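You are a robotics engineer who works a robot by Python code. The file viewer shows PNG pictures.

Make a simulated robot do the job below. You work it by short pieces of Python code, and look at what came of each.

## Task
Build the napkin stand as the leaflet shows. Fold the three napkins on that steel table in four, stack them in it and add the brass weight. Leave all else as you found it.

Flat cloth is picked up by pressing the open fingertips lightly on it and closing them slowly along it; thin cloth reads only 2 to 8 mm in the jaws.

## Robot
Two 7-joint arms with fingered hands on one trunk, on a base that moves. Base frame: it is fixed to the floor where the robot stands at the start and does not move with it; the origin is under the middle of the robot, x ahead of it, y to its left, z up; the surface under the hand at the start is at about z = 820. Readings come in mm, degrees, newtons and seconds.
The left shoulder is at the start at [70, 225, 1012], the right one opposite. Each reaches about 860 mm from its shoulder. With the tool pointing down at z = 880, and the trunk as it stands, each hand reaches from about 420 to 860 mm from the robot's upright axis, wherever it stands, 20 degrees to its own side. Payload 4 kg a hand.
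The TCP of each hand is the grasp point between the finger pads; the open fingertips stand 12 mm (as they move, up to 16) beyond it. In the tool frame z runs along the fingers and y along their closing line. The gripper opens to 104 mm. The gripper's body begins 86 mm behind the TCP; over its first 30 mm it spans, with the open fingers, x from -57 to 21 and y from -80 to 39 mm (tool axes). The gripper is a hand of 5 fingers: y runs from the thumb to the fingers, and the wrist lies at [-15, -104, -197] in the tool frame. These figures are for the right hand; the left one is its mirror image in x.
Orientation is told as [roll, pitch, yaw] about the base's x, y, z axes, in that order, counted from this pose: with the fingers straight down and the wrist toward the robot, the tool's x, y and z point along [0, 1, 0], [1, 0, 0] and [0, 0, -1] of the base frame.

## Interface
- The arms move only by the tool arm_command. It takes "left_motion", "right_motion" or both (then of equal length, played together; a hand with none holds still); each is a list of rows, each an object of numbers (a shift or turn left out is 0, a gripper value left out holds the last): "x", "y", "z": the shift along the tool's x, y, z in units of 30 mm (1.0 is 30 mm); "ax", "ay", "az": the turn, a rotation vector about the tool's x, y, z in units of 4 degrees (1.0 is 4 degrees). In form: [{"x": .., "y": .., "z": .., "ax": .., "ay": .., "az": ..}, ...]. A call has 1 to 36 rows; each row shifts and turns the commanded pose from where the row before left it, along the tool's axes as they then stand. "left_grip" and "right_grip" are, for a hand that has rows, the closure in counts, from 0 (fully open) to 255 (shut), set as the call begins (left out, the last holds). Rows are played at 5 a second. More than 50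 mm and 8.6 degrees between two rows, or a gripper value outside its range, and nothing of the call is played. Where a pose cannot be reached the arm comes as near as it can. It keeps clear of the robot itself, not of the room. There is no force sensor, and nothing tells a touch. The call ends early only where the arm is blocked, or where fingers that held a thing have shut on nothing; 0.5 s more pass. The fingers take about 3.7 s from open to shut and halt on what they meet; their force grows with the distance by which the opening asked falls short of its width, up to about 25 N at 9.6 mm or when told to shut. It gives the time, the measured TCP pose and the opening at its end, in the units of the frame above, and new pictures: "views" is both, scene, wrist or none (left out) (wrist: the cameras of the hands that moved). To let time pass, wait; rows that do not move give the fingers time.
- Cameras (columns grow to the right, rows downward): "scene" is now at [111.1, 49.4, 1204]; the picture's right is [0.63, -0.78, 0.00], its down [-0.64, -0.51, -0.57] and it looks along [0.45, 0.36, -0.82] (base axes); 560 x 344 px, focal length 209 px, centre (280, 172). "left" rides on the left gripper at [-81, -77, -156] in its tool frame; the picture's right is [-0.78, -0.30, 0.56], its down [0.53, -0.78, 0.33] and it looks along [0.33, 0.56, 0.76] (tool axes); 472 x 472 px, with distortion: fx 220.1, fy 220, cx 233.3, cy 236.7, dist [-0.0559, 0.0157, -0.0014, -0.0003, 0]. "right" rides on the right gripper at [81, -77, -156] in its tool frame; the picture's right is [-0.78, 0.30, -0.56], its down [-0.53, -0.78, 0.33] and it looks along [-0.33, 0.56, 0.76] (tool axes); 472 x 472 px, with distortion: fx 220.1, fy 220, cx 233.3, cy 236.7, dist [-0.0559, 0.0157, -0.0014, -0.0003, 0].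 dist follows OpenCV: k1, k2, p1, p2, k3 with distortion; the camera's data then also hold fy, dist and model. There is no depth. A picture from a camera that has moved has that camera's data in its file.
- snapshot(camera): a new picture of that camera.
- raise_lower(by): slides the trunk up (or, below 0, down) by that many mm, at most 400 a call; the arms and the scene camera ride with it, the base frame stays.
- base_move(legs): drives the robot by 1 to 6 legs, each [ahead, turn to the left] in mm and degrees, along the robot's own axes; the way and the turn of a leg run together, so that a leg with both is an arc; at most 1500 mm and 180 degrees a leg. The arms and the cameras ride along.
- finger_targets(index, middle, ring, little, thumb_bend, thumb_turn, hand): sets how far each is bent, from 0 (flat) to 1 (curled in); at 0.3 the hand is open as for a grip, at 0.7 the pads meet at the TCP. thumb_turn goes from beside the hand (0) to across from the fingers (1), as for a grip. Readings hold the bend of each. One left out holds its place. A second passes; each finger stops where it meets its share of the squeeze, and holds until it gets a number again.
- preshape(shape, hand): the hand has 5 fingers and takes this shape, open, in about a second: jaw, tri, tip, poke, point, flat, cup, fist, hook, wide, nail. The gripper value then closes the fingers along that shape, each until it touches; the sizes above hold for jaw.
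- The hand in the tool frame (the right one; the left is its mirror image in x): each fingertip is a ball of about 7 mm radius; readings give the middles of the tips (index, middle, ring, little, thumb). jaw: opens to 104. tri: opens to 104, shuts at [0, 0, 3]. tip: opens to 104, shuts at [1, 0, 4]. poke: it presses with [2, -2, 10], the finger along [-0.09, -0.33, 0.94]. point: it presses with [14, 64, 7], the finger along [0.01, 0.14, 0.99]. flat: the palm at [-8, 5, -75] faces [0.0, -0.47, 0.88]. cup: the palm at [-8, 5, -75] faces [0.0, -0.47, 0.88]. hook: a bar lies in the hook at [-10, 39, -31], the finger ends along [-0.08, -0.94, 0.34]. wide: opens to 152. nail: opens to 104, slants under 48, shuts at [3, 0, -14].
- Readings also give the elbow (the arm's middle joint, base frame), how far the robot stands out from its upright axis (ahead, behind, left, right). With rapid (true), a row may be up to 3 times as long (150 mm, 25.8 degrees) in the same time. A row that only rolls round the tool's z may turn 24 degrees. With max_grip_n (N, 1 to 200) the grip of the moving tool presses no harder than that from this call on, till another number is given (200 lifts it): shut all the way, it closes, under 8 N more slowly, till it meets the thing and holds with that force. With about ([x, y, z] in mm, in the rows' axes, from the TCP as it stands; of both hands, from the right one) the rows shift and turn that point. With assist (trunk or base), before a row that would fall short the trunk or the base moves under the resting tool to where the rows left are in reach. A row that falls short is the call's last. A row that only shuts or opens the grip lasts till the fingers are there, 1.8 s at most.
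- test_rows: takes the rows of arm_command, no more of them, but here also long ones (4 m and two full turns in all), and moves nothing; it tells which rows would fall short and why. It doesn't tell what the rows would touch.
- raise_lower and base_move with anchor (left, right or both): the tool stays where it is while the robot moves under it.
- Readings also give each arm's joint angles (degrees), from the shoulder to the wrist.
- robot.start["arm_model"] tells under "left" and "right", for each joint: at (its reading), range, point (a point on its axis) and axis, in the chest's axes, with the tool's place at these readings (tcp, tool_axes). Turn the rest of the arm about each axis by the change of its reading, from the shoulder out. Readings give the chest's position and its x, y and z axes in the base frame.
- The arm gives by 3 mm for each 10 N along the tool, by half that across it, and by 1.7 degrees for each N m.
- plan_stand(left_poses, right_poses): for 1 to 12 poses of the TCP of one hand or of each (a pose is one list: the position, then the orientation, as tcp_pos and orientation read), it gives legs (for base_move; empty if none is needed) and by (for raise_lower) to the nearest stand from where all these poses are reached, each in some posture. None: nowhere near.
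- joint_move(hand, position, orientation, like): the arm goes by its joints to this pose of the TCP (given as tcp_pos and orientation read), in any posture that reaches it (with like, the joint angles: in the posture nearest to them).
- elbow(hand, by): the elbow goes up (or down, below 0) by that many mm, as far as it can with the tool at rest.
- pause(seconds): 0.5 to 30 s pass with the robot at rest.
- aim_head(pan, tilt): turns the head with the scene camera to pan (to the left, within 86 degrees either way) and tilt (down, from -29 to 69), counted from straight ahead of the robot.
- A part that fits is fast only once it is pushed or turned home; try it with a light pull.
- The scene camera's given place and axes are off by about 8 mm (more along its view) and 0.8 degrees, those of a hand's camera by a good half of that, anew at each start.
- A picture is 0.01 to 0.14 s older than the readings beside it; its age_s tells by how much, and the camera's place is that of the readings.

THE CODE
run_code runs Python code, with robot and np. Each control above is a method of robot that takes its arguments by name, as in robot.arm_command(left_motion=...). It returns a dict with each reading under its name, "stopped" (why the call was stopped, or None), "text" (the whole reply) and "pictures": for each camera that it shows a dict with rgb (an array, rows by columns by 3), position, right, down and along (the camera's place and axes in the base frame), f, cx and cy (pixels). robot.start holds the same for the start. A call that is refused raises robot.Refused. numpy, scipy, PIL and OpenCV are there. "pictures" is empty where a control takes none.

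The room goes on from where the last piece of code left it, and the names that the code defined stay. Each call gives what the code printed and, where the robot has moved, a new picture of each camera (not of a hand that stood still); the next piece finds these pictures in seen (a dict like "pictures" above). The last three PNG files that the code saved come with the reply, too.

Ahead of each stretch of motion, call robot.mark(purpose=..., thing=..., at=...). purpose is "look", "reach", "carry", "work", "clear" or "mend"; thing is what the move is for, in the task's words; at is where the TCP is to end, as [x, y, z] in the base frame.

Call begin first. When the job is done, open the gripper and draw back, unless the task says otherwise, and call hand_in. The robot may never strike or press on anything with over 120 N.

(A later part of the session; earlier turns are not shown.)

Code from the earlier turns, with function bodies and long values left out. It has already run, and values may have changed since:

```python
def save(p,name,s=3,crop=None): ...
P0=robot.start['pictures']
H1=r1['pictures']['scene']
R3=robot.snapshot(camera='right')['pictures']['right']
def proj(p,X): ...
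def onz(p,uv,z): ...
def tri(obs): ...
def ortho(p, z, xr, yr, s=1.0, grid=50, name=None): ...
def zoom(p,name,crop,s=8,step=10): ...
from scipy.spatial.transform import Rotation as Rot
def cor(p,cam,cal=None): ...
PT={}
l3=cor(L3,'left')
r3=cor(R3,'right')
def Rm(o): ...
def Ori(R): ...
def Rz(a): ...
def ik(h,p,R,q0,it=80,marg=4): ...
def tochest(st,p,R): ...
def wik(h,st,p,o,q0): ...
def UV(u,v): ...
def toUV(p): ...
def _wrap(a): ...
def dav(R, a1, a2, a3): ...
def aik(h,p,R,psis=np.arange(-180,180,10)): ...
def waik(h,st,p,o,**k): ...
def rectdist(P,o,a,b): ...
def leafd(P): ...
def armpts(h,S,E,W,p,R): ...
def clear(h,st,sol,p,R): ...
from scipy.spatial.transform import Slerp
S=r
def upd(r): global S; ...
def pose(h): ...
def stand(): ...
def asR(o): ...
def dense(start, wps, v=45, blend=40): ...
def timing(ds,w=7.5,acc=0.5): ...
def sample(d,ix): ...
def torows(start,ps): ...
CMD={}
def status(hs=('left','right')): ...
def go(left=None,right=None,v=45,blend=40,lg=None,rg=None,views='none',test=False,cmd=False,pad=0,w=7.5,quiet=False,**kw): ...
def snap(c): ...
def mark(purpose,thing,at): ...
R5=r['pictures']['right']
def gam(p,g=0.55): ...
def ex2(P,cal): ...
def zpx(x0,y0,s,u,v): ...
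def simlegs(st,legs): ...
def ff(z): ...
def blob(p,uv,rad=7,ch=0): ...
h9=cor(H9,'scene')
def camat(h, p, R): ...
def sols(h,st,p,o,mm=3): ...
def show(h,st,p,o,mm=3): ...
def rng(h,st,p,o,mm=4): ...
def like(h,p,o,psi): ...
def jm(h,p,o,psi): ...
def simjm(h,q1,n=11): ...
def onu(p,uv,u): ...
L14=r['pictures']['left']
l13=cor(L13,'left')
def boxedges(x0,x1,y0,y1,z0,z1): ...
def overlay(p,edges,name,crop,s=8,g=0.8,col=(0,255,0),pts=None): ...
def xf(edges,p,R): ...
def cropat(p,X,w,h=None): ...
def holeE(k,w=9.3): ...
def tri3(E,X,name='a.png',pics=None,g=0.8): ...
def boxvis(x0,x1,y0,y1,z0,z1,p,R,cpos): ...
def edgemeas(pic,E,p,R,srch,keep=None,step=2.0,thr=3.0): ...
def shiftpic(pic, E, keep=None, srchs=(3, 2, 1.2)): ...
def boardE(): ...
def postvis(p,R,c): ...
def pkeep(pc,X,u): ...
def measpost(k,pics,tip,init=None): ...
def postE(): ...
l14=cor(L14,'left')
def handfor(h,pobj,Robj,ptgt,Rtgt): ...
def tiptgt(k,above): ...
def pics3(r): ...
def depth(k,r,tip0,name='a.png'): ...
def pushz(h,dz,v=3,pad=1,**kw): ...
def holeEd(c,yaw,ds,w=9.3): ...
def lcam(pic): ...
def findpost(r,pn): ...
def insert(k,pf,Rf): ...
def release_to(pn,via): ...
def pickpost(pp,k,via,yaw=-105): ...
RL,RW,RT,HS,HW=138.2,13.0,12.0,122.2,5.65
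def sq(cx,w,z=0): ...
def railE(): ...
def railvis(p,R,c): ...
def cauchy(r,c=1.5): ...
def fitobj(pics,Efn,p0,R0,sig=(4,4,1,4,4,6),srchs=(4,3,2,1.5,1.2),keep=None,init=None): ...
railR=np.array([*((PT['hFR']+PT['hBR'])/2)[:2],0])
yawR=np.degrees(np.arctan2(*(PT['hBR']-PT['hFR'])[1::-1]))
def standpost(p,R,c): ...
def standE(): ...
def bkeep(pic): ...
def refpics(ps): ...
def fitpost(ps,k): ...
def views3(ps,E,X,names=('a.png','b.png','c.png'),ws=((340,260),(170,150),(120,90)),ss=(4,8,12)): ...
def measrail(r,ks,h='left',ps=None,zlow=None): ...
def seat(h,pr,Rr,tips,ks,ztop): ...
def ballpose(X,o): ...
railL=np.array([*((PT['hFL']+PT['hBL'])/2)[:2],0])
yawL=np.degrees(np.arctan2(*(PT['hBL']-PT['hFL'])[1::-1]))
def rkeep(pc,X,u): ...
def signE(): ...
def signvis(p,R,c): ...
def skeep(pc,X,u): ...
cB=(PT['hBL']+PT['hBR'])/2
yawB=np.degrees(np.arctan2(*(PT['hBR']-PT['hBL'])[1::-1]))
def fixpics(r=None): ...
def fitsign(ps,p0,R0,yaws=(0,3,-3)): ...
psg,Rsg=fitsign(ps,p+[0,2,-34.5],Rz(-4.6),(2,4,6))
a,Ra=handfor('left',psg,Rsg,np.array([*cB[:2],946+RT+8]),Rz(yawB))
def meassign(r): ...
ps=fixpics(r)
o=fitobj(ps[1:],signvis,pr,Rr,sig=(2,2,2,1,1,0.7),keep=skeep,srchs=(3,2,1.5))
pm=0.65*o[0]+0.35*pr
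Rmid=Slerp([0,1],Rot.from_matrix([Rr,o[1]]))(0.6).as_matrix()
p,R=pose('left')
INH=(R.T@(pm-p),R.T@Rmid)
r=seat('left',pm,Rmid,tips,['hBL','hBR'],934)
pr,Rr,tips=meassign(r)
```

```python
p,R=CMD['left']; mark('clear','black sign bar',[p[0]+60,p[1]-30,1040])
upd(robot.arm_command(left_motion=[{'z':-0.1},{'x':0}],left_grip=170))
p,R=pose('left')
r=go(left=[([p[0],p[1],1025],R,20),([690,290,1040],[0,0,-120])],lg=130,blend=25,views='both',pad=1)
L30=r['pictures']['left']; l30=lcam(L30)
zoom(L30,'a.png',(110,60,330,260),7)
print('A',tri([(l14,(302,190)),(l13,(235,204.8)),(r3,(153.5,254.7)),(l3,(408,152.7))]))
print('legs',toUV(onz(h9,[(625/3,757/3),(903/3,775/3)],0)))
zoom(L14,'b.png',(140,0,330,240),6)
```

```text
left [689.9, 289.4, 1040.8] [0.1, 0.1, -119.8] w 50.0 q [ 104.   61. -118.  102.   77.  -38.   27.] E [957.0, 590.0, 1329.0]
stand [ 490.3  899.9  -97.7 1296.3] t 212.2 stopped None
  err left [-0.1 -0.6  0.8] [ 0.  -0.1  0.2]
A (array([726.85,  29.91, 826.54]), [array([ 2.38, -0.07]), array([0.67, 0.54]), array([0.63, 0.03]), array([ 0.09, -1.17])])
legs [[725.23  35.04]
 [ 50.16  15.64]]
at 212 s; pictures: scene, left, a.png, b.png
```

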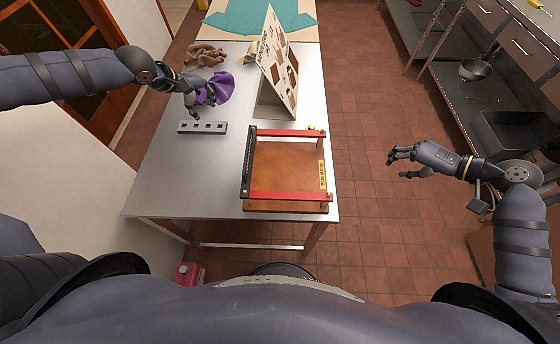

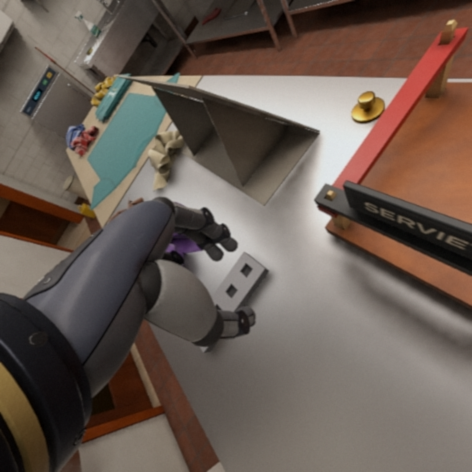

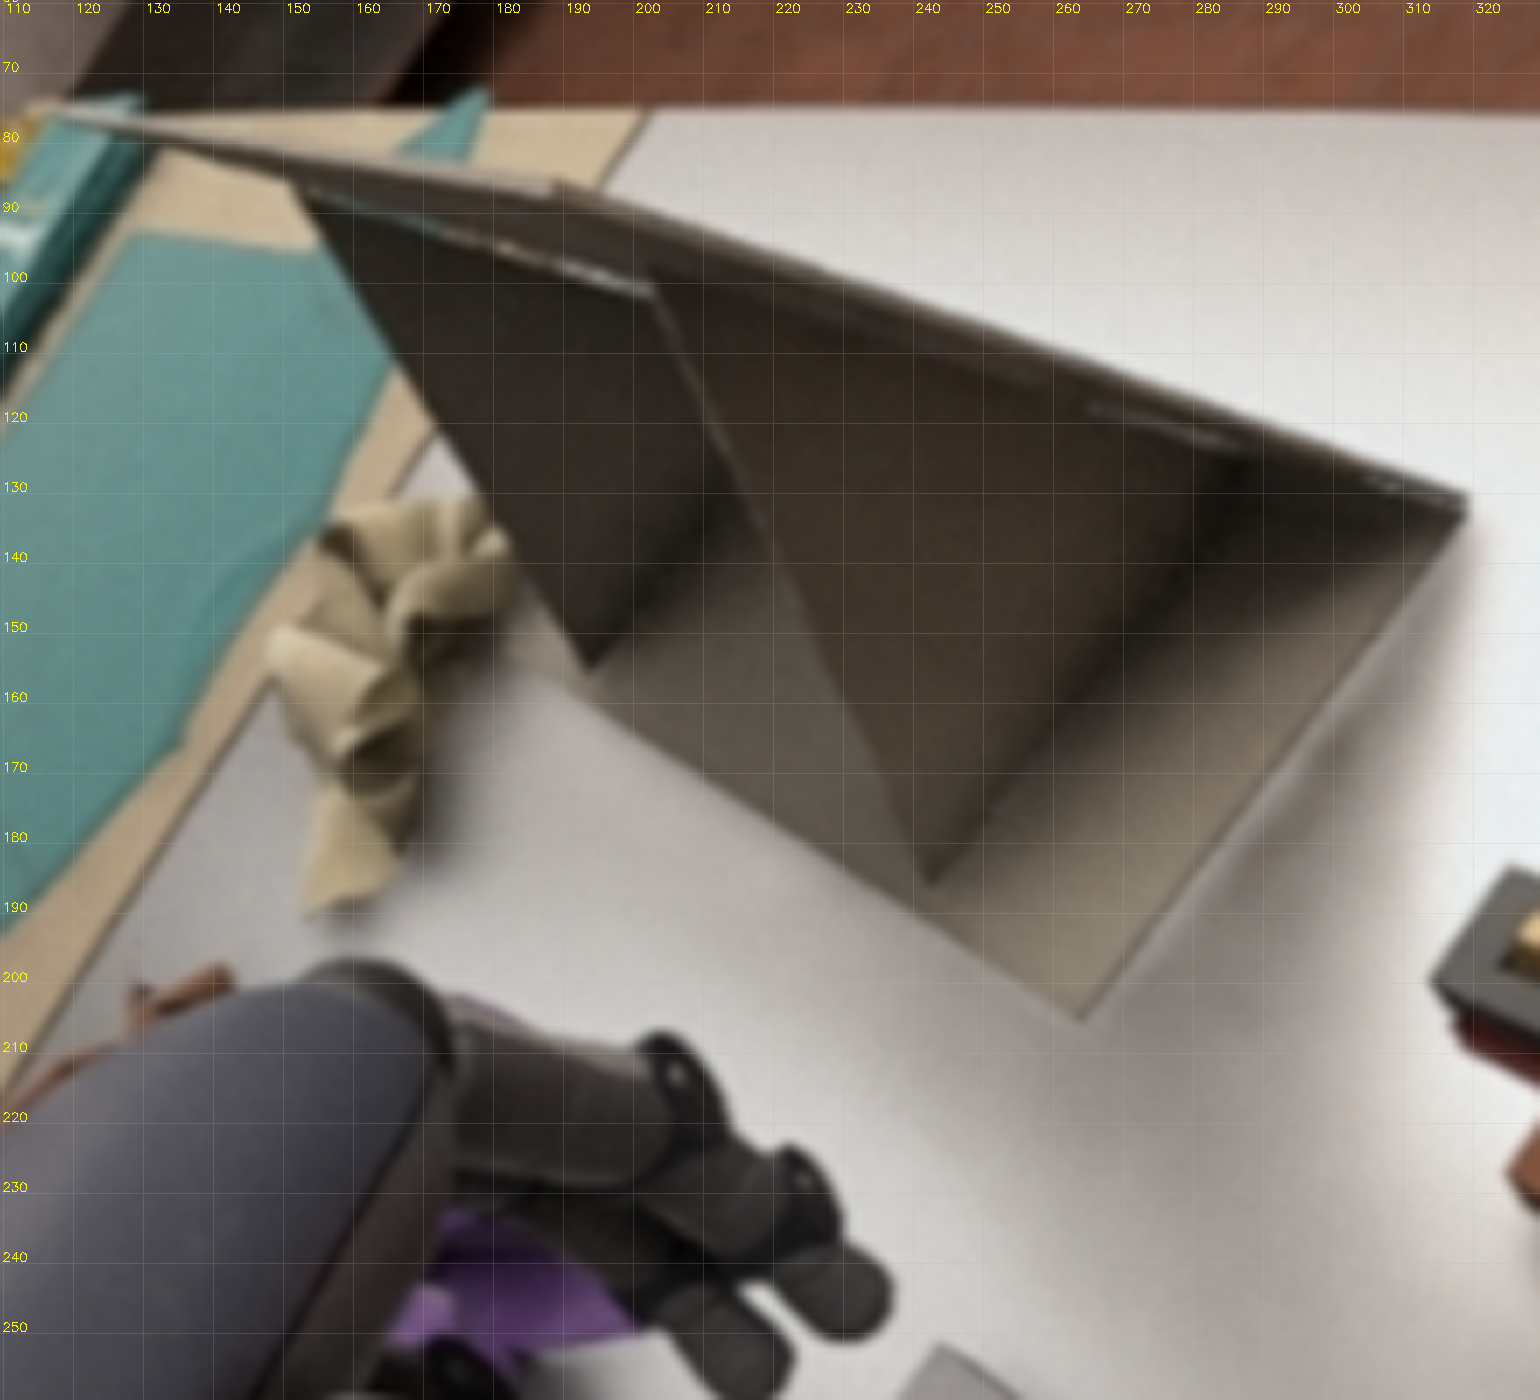

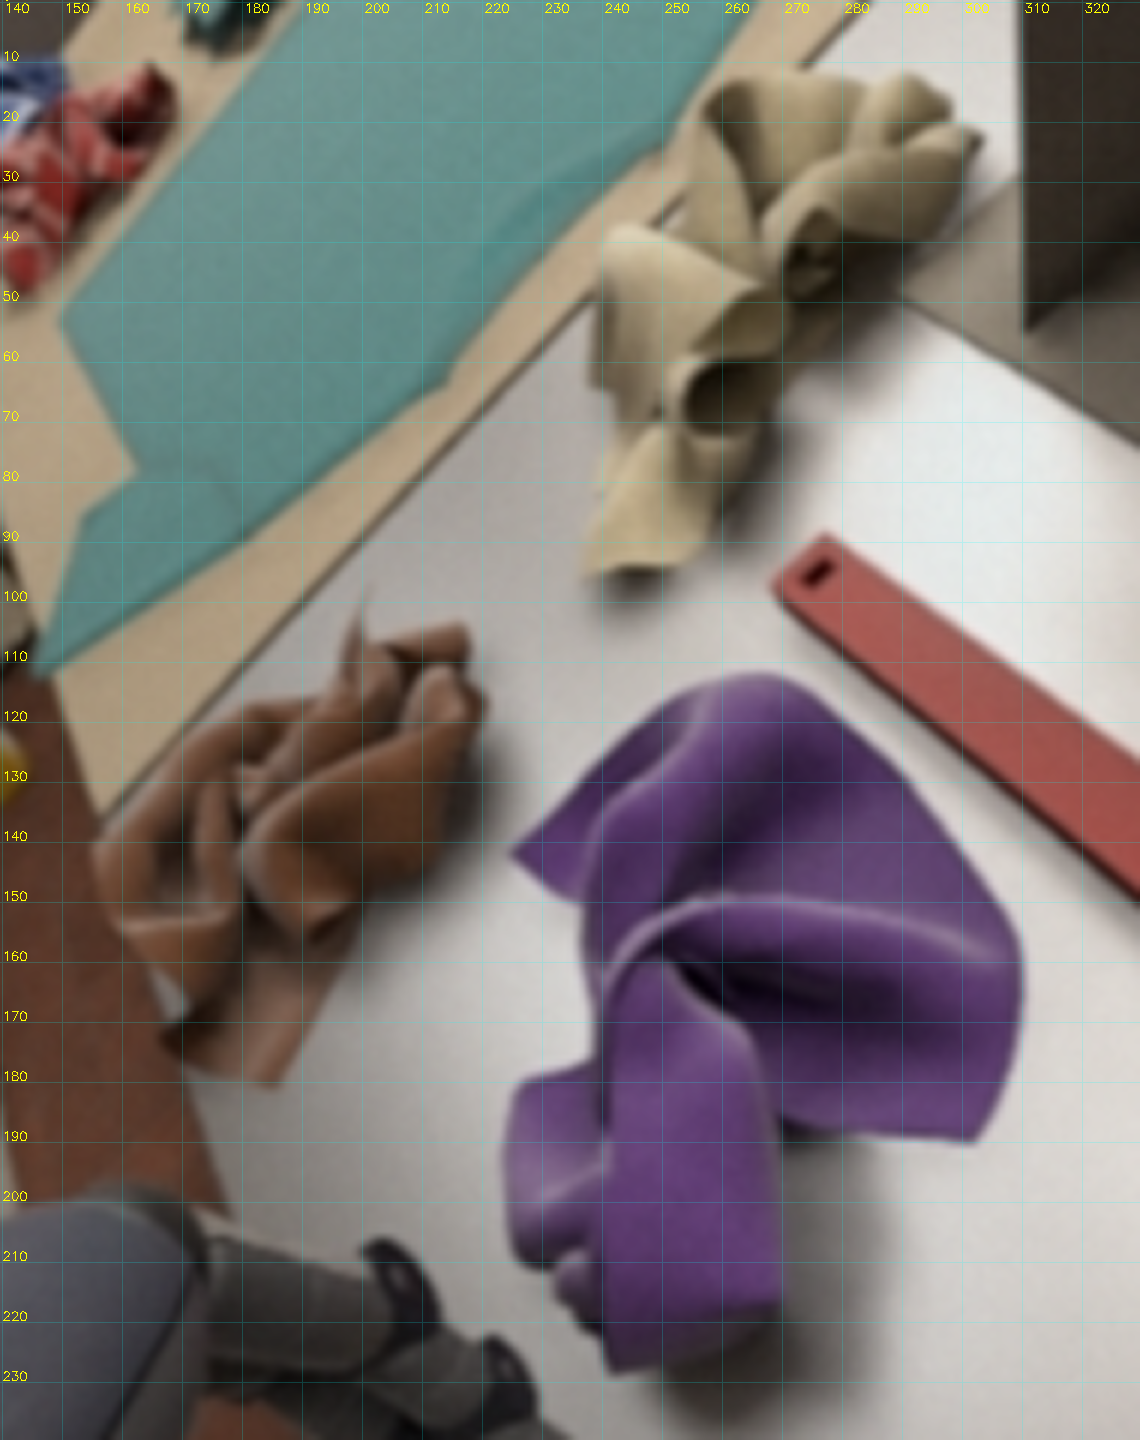

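```python
import inspect
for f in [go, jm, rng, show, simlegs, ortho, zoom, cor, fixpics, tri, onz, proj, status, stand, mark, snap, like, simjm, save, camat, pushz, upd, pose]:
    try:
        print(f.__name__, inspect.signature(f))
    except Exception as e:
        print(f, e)
status()
h=snap('scene')
print(type(h), h.keys() if hasattr(h,'keys') else None)
save(h,'head.png',2)
```

```text
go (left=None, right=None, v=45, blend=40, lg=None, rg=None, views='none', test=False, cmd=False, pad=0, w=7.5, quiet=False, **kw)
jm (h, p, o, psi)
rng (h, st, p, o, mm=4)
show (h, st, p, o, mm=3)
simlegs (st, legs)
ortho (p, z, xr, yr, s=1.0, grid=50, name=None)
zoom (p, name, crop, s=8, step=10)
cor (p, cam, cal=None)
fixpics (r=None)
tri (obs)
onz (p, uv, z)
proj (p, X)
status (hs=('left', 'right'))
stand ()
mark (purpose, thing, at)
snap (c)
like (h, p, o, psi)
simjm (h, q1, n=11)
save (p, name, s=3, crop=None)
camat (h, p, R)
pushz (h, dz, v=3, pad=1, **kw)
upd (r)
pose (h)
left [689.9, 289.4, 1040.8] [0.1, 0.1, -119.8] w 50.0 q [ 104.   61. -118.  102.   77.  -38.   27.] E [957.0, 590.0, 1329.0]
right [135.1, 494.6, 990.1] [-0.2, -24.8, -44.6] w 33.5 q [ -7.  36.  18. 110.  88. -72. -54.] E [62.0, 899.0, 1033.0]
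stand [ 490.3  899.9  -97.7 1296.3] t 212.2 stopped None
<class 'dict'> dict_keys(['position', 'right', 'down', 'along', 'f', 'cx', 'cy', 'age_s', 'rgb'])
at 212 s; pictures: head.png
```

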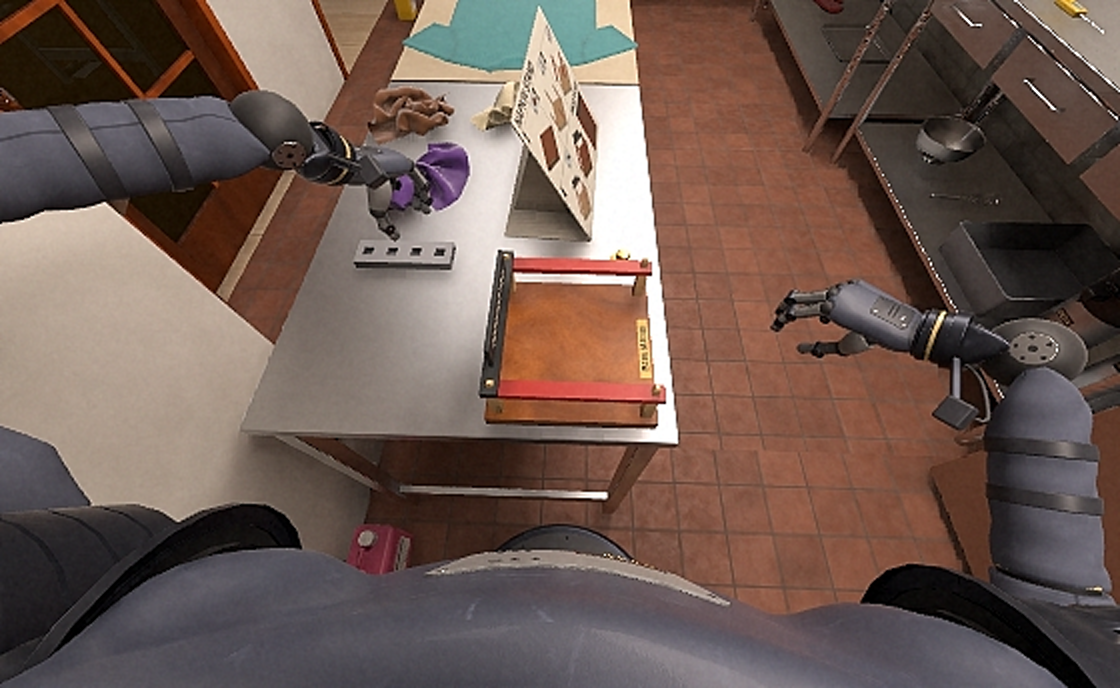

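```python
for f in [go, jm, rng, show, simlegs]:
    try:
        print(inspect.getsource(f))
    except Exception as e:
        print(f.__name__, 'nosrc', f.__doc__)
L=snap('left'); l=cor(L,'left')
save(L,'left.png',2)
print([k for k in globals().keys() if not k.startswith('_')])
```

```text
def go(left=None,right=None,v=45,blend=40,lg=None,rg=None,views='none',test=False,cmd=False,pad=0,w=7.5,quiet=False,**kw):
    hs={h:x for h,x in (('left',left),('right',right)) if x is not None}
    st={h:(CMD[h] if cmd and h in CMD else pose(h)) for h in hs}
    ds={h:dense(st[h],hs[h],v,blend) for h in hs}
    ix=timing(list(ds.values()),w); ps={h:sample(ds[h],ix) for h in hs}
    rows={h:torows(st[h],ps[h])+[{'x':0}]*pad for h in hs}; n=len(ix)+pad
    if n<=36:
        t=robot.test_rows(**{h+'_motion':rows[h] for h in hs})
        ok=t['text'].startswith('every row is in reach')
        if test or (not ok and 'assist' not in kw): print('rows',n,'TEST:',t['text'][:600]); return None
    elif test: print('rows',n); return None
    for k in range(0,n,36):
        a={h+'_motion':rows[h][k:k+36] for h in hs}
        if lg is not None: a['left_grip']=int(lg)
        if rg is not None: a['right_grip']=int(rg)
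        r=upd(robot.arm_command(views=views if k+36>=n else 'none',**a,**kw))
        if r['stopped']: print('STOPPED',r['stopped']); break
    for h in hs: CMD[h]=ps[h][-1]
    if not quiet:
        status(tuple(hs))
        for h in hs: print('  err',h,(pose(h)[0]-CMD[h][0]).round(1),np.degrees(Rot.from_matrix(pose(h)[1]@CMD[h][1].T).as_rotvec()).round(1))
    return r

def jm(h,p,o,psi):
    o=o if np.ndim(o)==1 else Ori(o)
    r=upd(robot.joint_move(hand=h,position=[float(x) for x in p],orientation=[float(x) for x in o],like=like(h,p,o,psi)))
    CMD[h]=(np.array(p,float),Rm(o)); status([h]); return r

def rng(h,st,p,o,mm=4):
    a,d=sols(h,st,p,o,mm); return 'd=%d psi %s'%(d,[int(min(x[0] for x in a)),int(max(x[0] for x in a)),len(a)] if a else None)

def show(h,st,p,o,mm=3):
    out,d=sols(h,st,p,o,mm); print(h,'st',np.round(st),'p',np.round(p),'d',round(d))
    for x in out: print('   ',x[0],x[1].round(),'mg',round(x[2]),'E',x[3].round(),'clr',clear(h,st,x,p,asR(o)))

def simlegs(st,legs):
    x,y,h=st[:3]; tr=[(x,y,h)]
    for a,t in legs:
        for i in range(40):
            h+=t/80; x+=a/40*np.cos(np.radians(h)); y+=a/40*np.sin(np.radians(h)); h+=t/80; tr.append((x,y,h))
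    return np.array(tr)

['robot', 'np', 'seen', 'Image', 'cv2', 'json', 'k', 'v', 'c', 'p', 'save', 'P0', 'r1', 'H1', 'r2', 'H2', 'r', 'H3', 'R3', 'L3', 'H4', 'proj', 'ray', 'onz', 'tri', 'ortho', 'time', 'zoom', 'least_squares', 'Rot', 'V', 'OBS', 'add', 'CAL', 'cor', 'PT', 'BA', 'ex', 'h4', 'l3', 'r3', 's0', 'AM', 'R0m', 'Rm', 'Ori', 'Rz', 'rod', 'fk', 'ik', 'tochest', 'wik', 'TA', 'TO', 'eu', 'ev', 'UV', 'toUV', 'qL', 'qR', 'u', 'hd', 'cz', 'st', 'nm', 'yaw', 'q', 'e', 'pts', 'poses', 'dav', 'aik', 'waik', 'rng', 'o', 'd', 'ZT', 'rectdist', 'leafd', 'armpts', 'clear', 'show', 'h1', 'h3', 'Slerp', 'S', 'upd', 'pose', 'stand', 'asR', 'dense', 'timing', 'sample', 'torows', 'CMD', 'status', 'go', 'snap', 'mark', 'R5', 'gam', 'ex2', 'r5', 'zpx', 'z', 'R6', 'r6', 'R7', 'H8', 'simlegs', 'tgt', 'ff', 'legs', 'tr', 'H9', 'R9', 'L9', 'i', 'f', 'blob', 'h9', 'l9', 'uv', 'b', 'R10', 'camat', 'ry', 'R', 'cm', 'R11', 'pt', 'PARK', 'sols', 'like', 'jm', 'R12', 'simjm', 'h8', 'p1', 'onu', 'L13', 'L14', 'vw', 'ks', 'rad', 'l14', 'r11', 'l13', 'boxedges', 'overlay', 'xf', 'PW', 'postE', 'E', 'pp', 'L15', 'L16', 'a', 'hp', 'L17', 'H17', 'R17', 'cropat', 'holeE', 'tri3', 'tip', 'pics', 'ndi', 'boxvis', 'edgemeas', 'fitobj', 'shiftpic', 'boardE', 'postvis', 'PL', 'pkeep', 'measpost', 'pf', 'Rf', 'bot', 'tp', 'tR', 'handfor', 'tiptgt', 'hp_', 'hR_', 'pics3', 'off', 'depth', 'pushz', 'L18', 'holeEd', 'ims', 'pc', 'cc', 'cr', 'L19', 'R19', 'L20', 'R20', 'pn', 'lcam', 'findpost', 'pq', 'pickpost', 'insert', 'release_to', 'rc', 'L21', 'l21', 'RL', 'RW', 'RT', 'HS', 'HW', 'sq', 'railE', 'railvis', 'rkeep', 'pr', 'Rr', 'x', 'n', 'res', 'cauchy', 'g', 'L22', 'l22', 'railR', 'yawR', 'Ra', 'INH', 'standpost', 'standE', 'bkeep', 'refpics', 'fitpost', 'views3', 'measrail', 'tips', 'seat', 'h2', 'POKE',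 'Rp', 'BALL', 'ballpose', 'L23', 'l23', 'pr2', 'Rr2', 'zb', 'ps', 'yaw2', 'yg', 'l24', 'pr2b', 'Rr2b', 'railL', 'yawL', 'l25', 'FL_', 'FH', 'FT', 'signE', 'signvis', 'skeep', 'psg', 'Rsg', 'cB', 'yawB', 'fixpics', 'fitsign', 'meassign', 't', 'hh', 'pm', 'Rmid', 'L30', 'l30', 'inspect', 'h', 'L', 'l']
at 212 s; pictures: left.png
```

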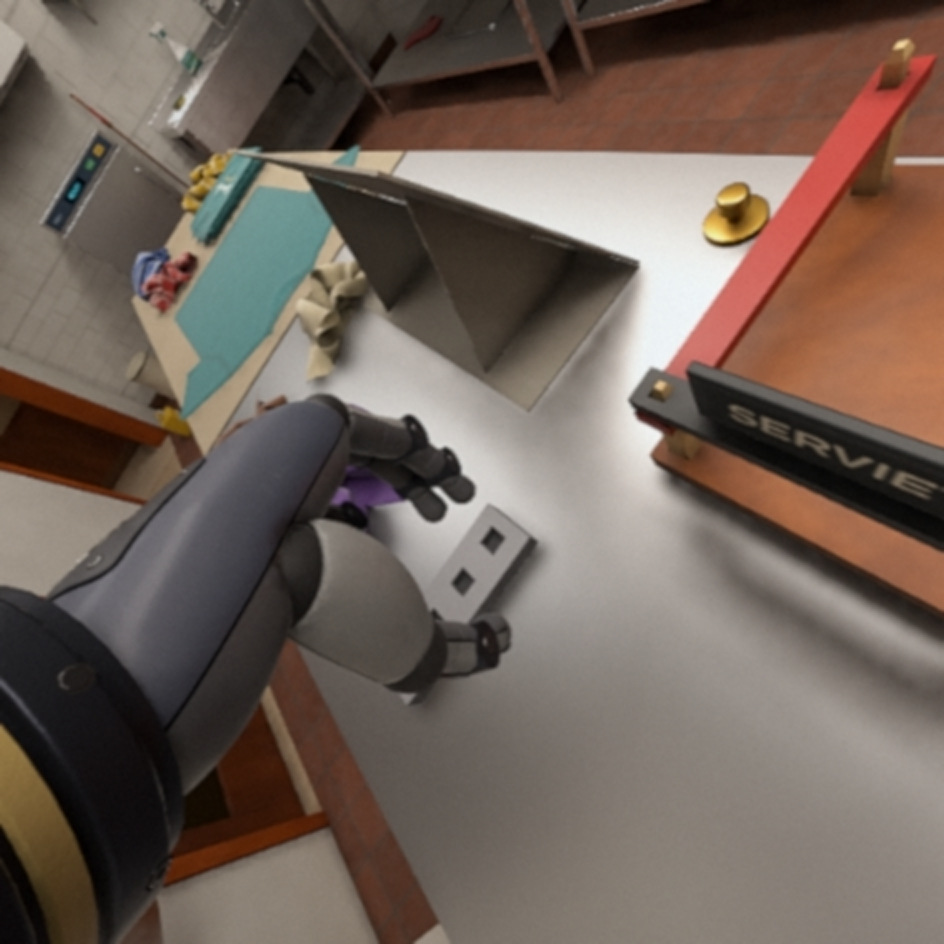

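```python
A=np.array([726.9,29.9,826.5])
for nm in ['l14','l13','l23','l30','l22','l24','l25','l21']:
    p=globals()[nm]; print(nm, np.round(p['position']), np.round(proj(p,A)))
cn=np.array([790,-80,835.])
ims=[]
for nm in ['l14','l23','l30']:
    p=globals()[nm]; u,v=np.ravel(proj(p,cn))[:2]
    save(p,nm+'.png',5,crop=(int(max(0,u-90)),int(max(0,v-90)),int(min(472,u+90)),int(min(472,v+90))))
```

```text
l14 [ 772.  242. 1140.] [[304. 190.]]
l13 [ 651.  396. 1216.] [[236. 205.]]
l23 [592. 205. 967.] [[187. 324.]]
l30 [ 654.  398. 1196.] [[201. 249.]]
l22 [ 704.  353. 1034.] [[124. 469.]]
l24 [ 717.  312. 1036.] [[148. 441.]]
l25 [ 717.  314. 1036.] [[146. 436.]]
l21 [ 705.  352. 1117.] [[180. 441.]]
at 212 s; pictures: l14.png, l23.png, l30.png
```

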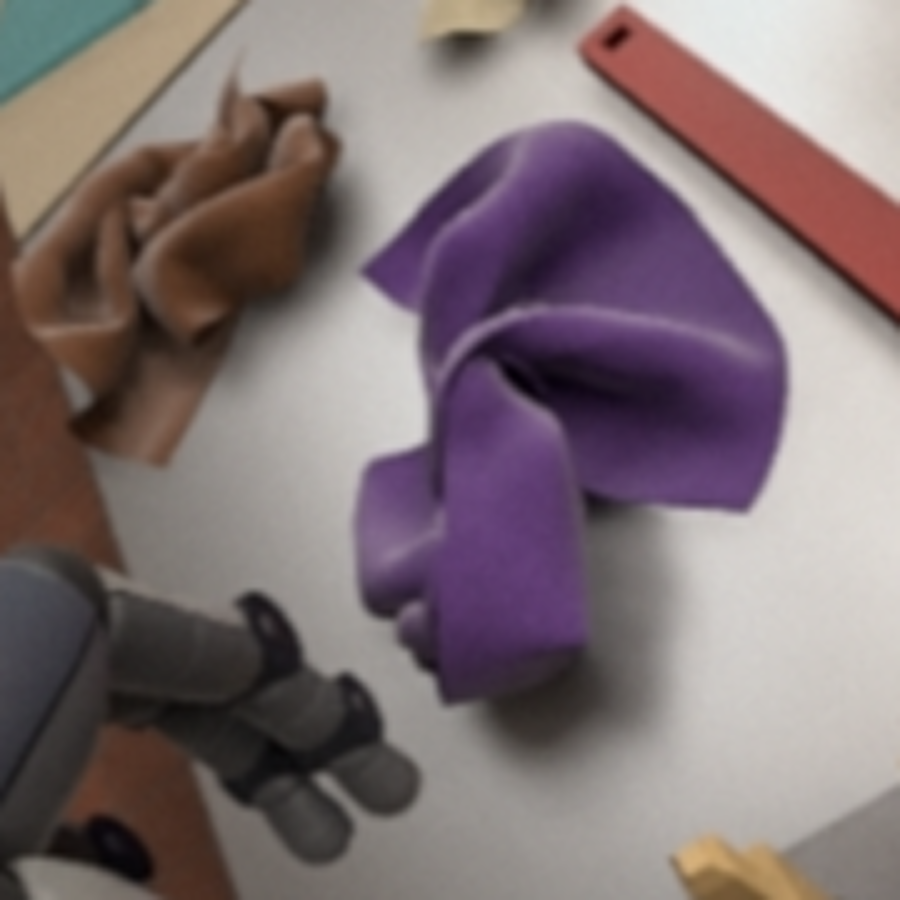

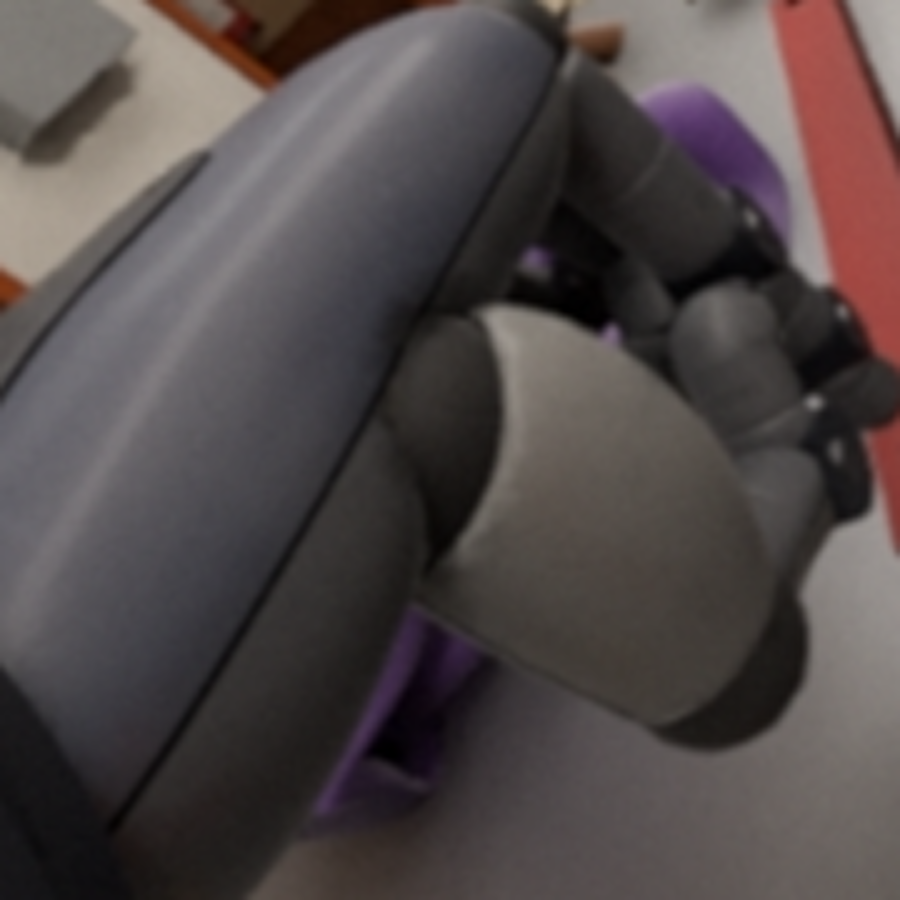

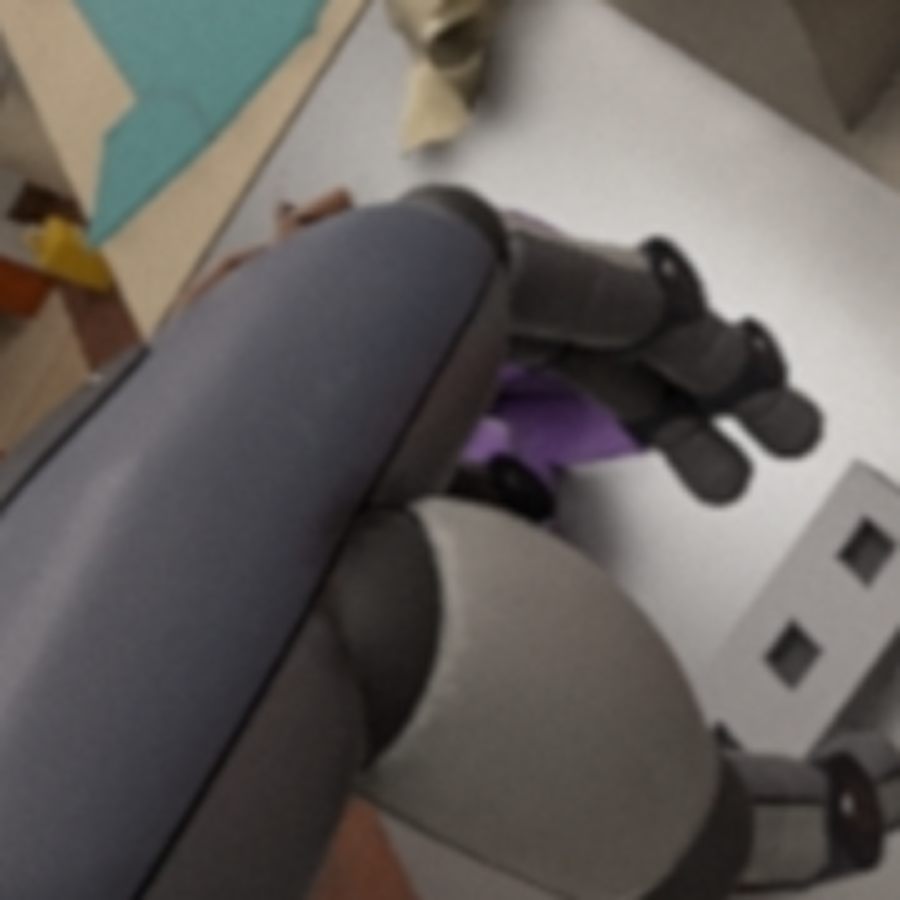

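```python
ortho(l14,826,(620,960),(-260,120),2.2,50,'o14.png')
u,v=np.ravel(proj(l13,cn))[:2]
save(l13,'l13.png',6,crop=(int(u-70),int(v-70),int(u+70),int(v+70)))
for nm in ['P0','H1','H2','H3','H4','R3','L3','R5','R6','R7','H8']:
    p=globals()[nm]
    try: print(nm,np.round(p['position']),np.round(p['along'],2))
    except Exception as e: print(nm,type(p), list(p.keys()))
save(R5,'R5.png',2)
```

```text
P0 <class 'dict'> ['scene', 'right', 'left']
H1 [ 143.   -8. 1226.] [ 0.76 -0.07 -0.64]
H2 [ 114.  -70. 1230.] [ 0.53 -0.58 -0.62]
H3 [ 114.  -70. 1628.] [ 0.53 -0.58 -0.62]
H4 [ 126.    4. 1600.] [ 0.54  0.03 -0.84]
R3 [ 430.  120. 1607.] [ 0.56 -0.34 -0.76]
L3 [ 323.  379. 1559.] [ 0.56  0.34 -0.76]
R5 [ 453. -375. 1145.] [-0.35 -0.54 -0.76]
R6 [ 454. -376. 1018.] [-0.36 -0.54 -0.76]
R7 [ 357. -233. 1485.] [ 0.49 -0.43 -0.76]
H8 [  57.   99. 1647.] [ 0.06  0.86 -0.5 ]
at 212 s; pictures: o14.png, l13.png, R5.png
```

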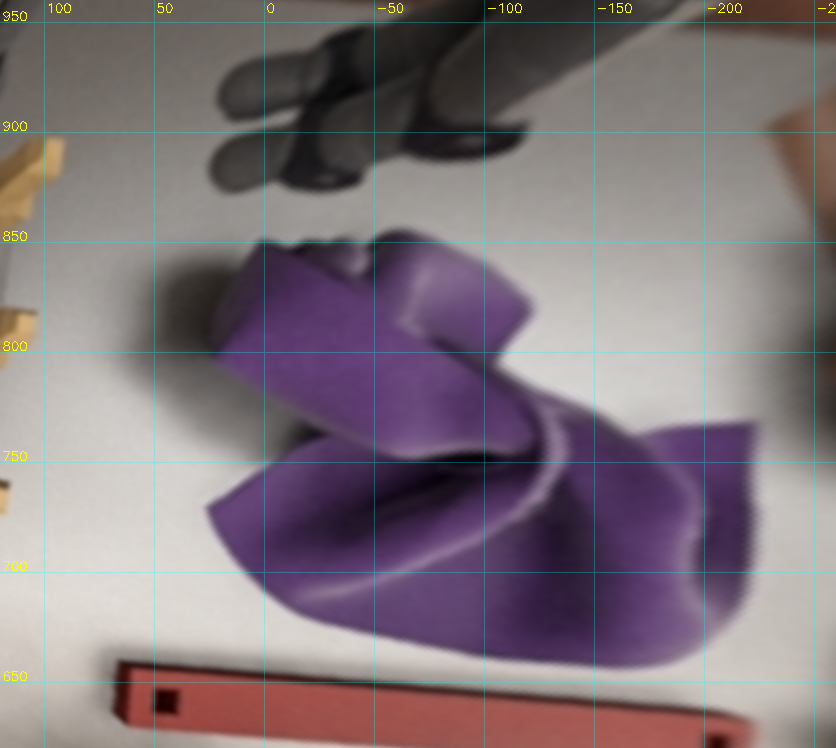

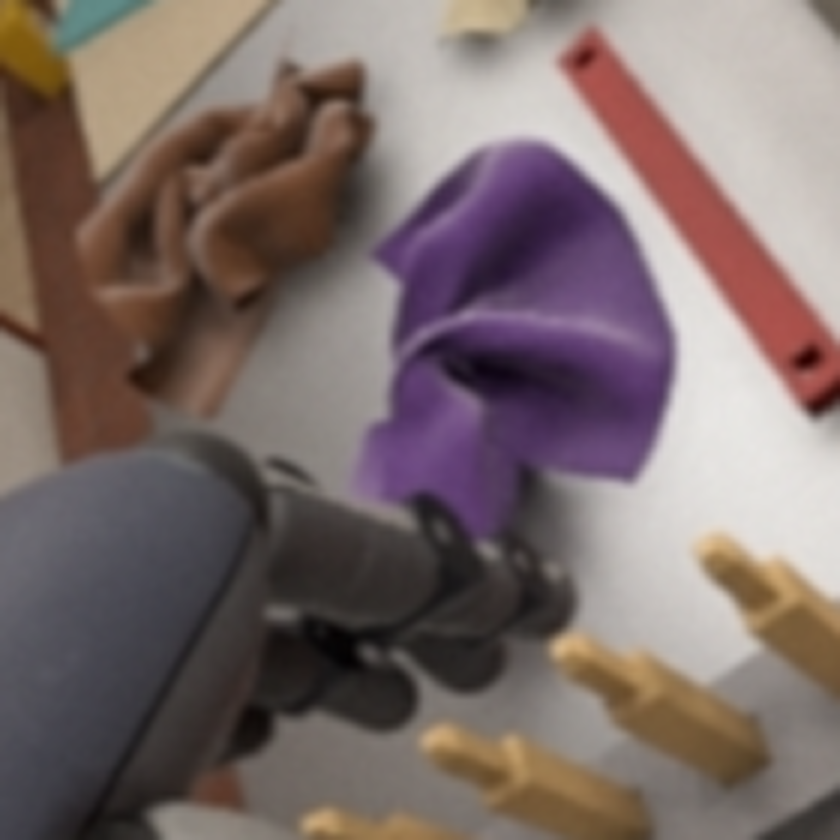

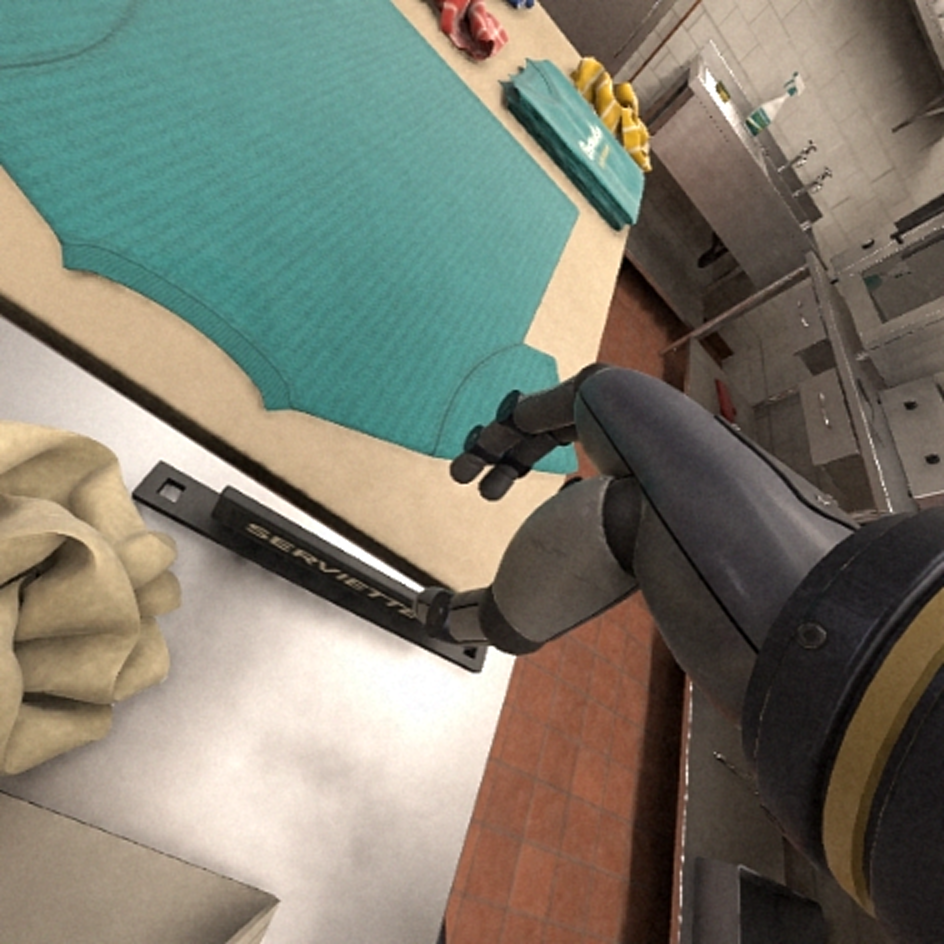

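```python
save(H1,'H1.png',5,crop=(240,40,480,220))
save(P0['right'],'P0r.png',2)
save(R3,'R3.png',2)
```

```text
at 212 s; pictures: H1.png, P0r.png, R3.png
```

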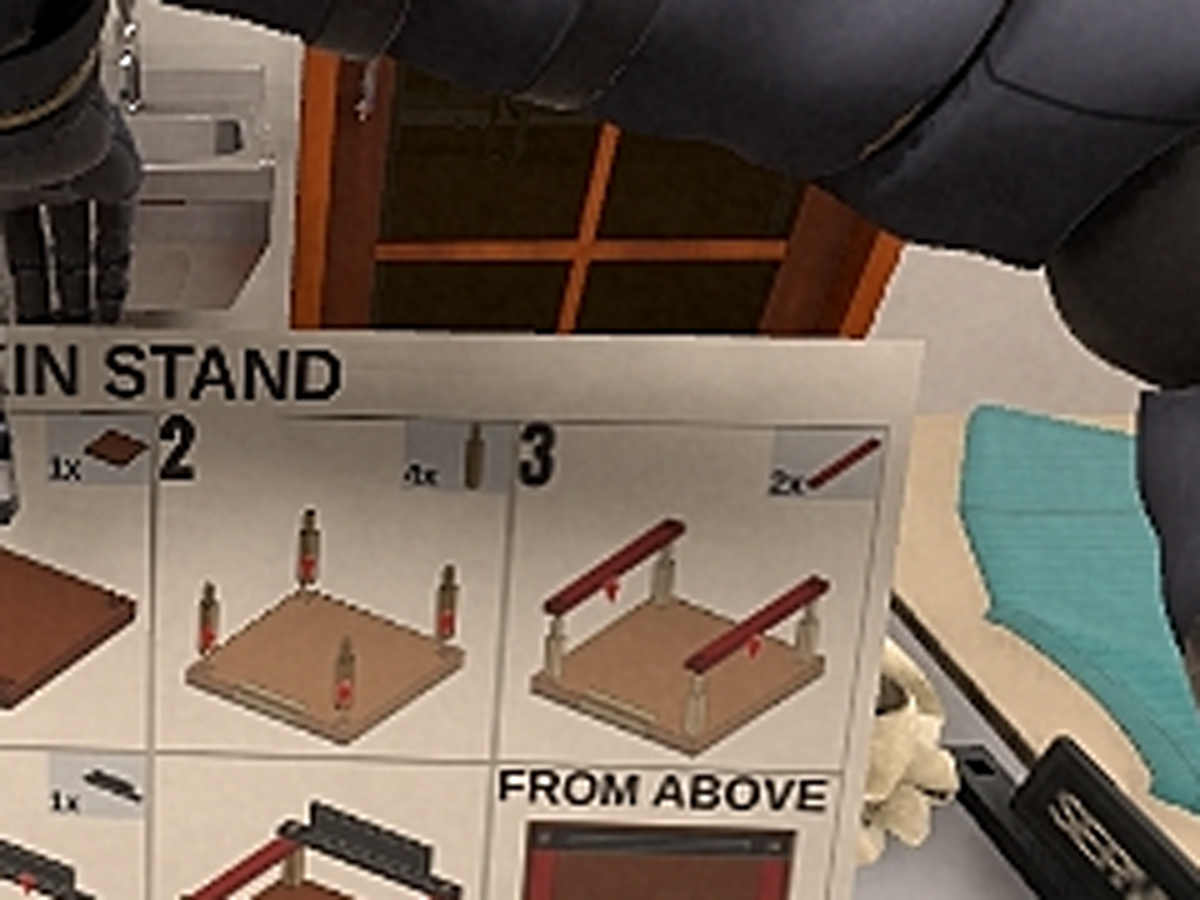

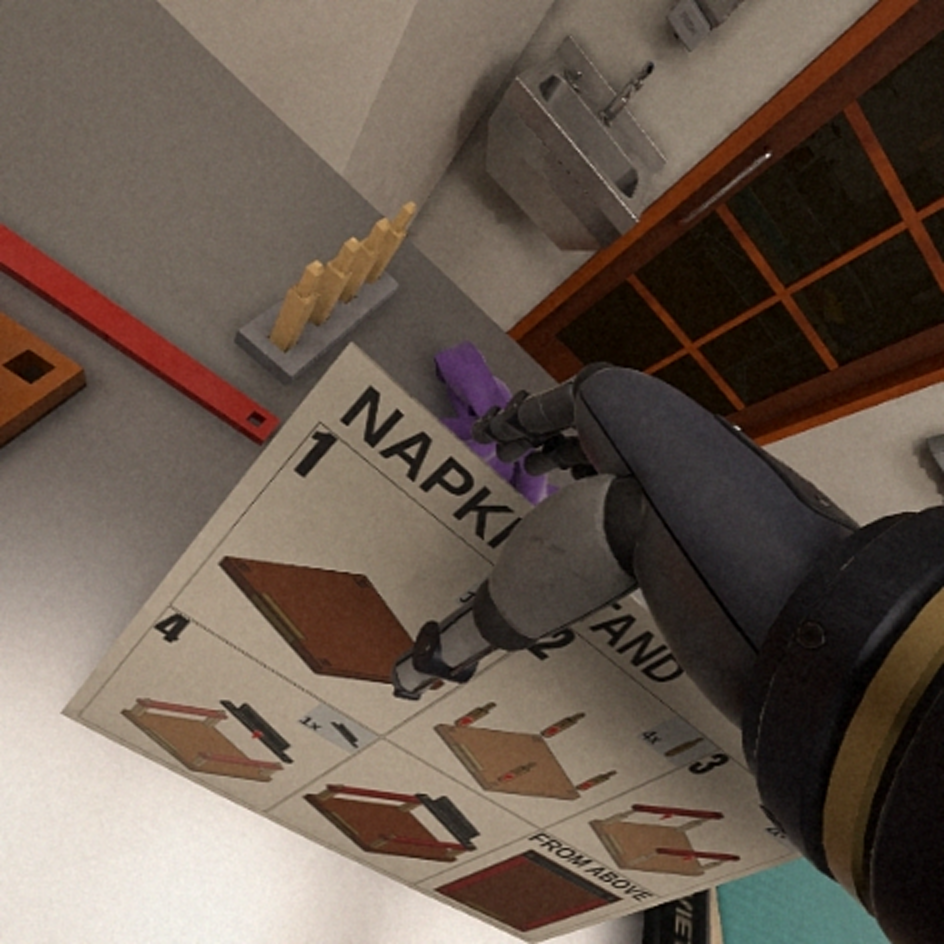

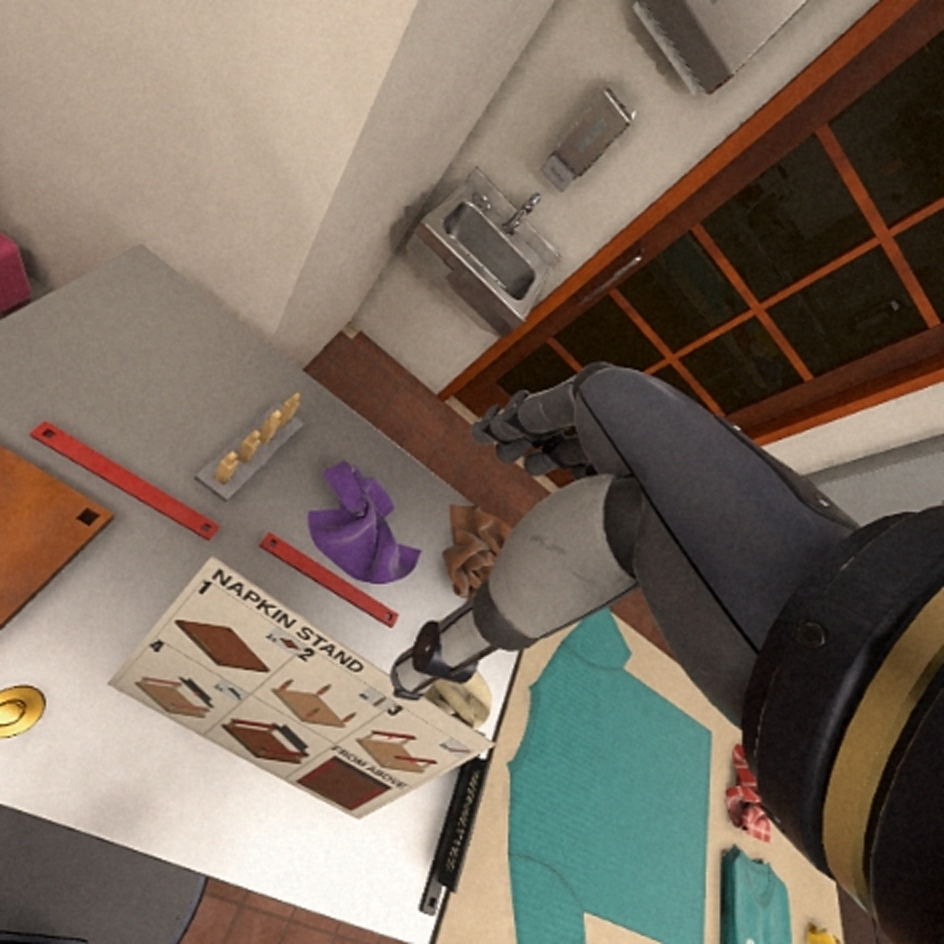

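```python
print({k:(v if k not in ('text','pictures') else None) for k,v in S.items()})
st=stand()
for legs in ([[40,-15]],[[45,-22]],[[45,-30]]):
    e=simlegs(st,legs)[-1]; print(legs,e.round(1),toUV(e[:2]).round())
    for cz in (1296,1200):
        s2=[e[0],e[1],e[2],cz]
        for yw in (-55,-65,-80,-95):
            print('  ',cz,yw,rng('left',s2,[733,-3,832],[0,0,yw]),rng('left',s2,[733,10,920],[0,0,yw]))
```

```text
{'stopped': None, 'text': None, 'clock': 212.2, 'left_tcp_pos': [689.9, 289.4, 1040.8], 'left_orientation': [0.1, 0.1, -119.8], 'left_gripper_width': 50.0, 'left_shape': 'tri', 'left_bend': [0.5, 0.5, 0.95, 0.96, 0.5, 1.0], 'left_fingertips': [[-9.3, 31.5, 4.8], [8.3, 32.4, 4.3], [25.3, -7.2, -55.2], [36.0, -8.3, -62.5], [-0.3, -33.8, 2.6]], 'left_joint angles': [103.7, 60.7, -118.3, 101.9, 76.8, -38.2, 26.8], 'left_elbow': [957.0, 590.0, 1329.0], 'right_tcp_pos': [135.1, 494.6, 990.1], 'right_orientation': [-0.2, -24.8, -44.6], 'right_gripper_width': 33.5, 'right_shape': 'tri', 'right_bend': [0.56, 0.57, 0.95, 0.96, 0.57, 1.0], 'right_fingertips': [[9.3, 23.7, 3.8], [-8.3, 23.3, 4.0], [-25.2, -6.8, -54.4], [-35.3, -9.3, -62.0], [-0.1, -25.0, 3.3]], 'right_joint angles': [-6.6, 36.0, 18.2, 110.1, 88.5, -72.0, -54.2], 'right_elbow': [62.0, 899.0, 1033.0], "left joints allow a turn about the tool's z of": [170.0, -160.0], 'trunk travel left (down, up)': [-796.0, 144.0], 'robot x, y, heading': [489.5, 899.1, -97.6], 'stands out': [650.0, 270.0, 580.0, 510.0], 'chest position': [490.3, 899.9, 1296.3], 'chest axes': [[-0.1345, -0.9909, -0.0002], [0.9909, -0.1345, -0.0001], [0.0, -0.0002, 1.0]], 'head pan, tilt': [5.0, 60.0], 'pictures': None}
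[[40, -15]] [ 479.8  861.4 -112.7] [ 184. -283.]
   1296 -55 d=674 psi None d=632 psi [-20, 140, 17]
   1296 -65 d=669 psi None d=626 psi [-20, 140, 17]
   1296 -80 d=667 psi None d=624 psi [-20, 140, 17]
   1296 -95 d=673 psi None d=631 psi [-20, 140, 17]
   1200 -55 d=642 psi None d=612 psi [-20, 130, 16]
   1200 -65 d=637 psi [-20, 140, 17] d=606 psi [-20, 130, 16]
   1200 -80 d=635 psi [-20, 140, 17] d=604 psi [-20, 130, 16]
   1200 -95 d=641 psi None d=610 psi [-20, 130, 16]
[[45, -22]] [ 475.9  857.5 -119.7] [ 180. -279.]
   1296 -55 d=653 psi None d=610 psi [-20, 140, 17]
   1296 -65 d=648 psi None d=605 psi [-20, 140, 17]
   1296 -80 d=647 psi None d=604 psi [-20, 140, 17]
   1296 -95 d=654 psi None d=612 psi [-20, 140, 17]
   1200 -55 d=620 psi [-20, 140, 17] d=589 psi [-20, 130, 16]
   1200 -65 d=615 psi [-20, 140, 17] d=584 psi [-20, 120, 15]
   1200 -80 d=614 psi [-20, 140, 17] d=583 psi [-20, 120, 15]
   1200 -95 d=621 psi [-20, 140, 17] d=591 psi [-20, 120, 15]
[[45, -30]] [ 473.1  858.9 -127.7] [ 177. -280.]
   1296 -55 d=638 psi [-20, 150, 18] d=594 psi [-20, 130, 16]
   1296 -65 d=634 psi [-20, 150, 18] d=590 psi [-20, 130, 16]
   1296 -80 d=635 psi [-20, 160, 19] d=591 psi [-20, 130, 16]
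   1296 -95 d=643 psi None d=600 psi [-20, 130, 16]
   1200 -55 d=604 psi [-20, 130, 16] d=573 psi [-20, 120, 15]
   1200 -65 d=600 psi [-20, 130, 16] d=569 psi [-20, 120, 15]
   1200 -80 d=601 psi [-20, 130, 16] d=569 psi [-20, 110, 14]
   1200 -95 d=610 psi [-20, 140, 17] d=579 psi [-20, 110, 14]
at 212 s; pictures: none, as the robot has not moved
```

```python
mark('reach','purple napkin',[733,-3,832])
r=upd(robot.base_move(legs=[[45,-24]],anchor='left')); print(r['stopped']); status(); print(toUV(stand()[:2]))
if not r['stopped']:
    r=upd(robot.raise_lower(by=-76)); status(['left'])
    r=go(left=[([735,90,950],[0,0,-80]),([738,18,905],[0,0,-62])],lg=165,views='both',max_grip_n=200)
    if r:
        L40=r['pictures']['left']; l40=lcam(L40); h40=cor(r['pictures']['scene'],'scene')
        ortho(l40,824,(640,860),(-130,110),4,20,'o.png')
```

```text
None
left [695.1, 291.9, 1040.5] [0.0, 0.1, -119.2] w 50.0 q [ 109.  115. -114.  124.   70.  -53.   16.] E [953.0, 618.0, 1250.0]
right [-11.4, 627.2, 990.3] [0.1, -25.1, -68.2] w 33.5 q [ -6.  36.  18. 110.  89. -72. -54.] E [82.0, 1028.0, 1033.0]
stand [ 475.6  858.3 -121.2 1296.3] t 216.3 stopped None
[ 179.75 -279.62]
left [695.7, 291.9, 964.9] [0.0, 0.1, -119.2] w 50.0 q [ 109.  115. -114.  124.   70.  -53.   16.] E [953.0, 618.0, 1174.0]
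stand [ 475.6  858.6 -121.2 1221. ] t 217.8 stopped None
left [737.5, 18.6, 904.2] [-0.3, 0.0, -62.0] w 36.5 q [  92.   63. -120.   57.   69.  -48.   71.] E [792.0, 393.0, 1216.0]
stand [ 475.7  858.5 -121.2 1221. ] t 220.0 stopped None
  err left [-0.5  0.6 -0.8] [-0.1  0.3 -0. ]
at 220 s; pictures: scene, right, left, o.png
```

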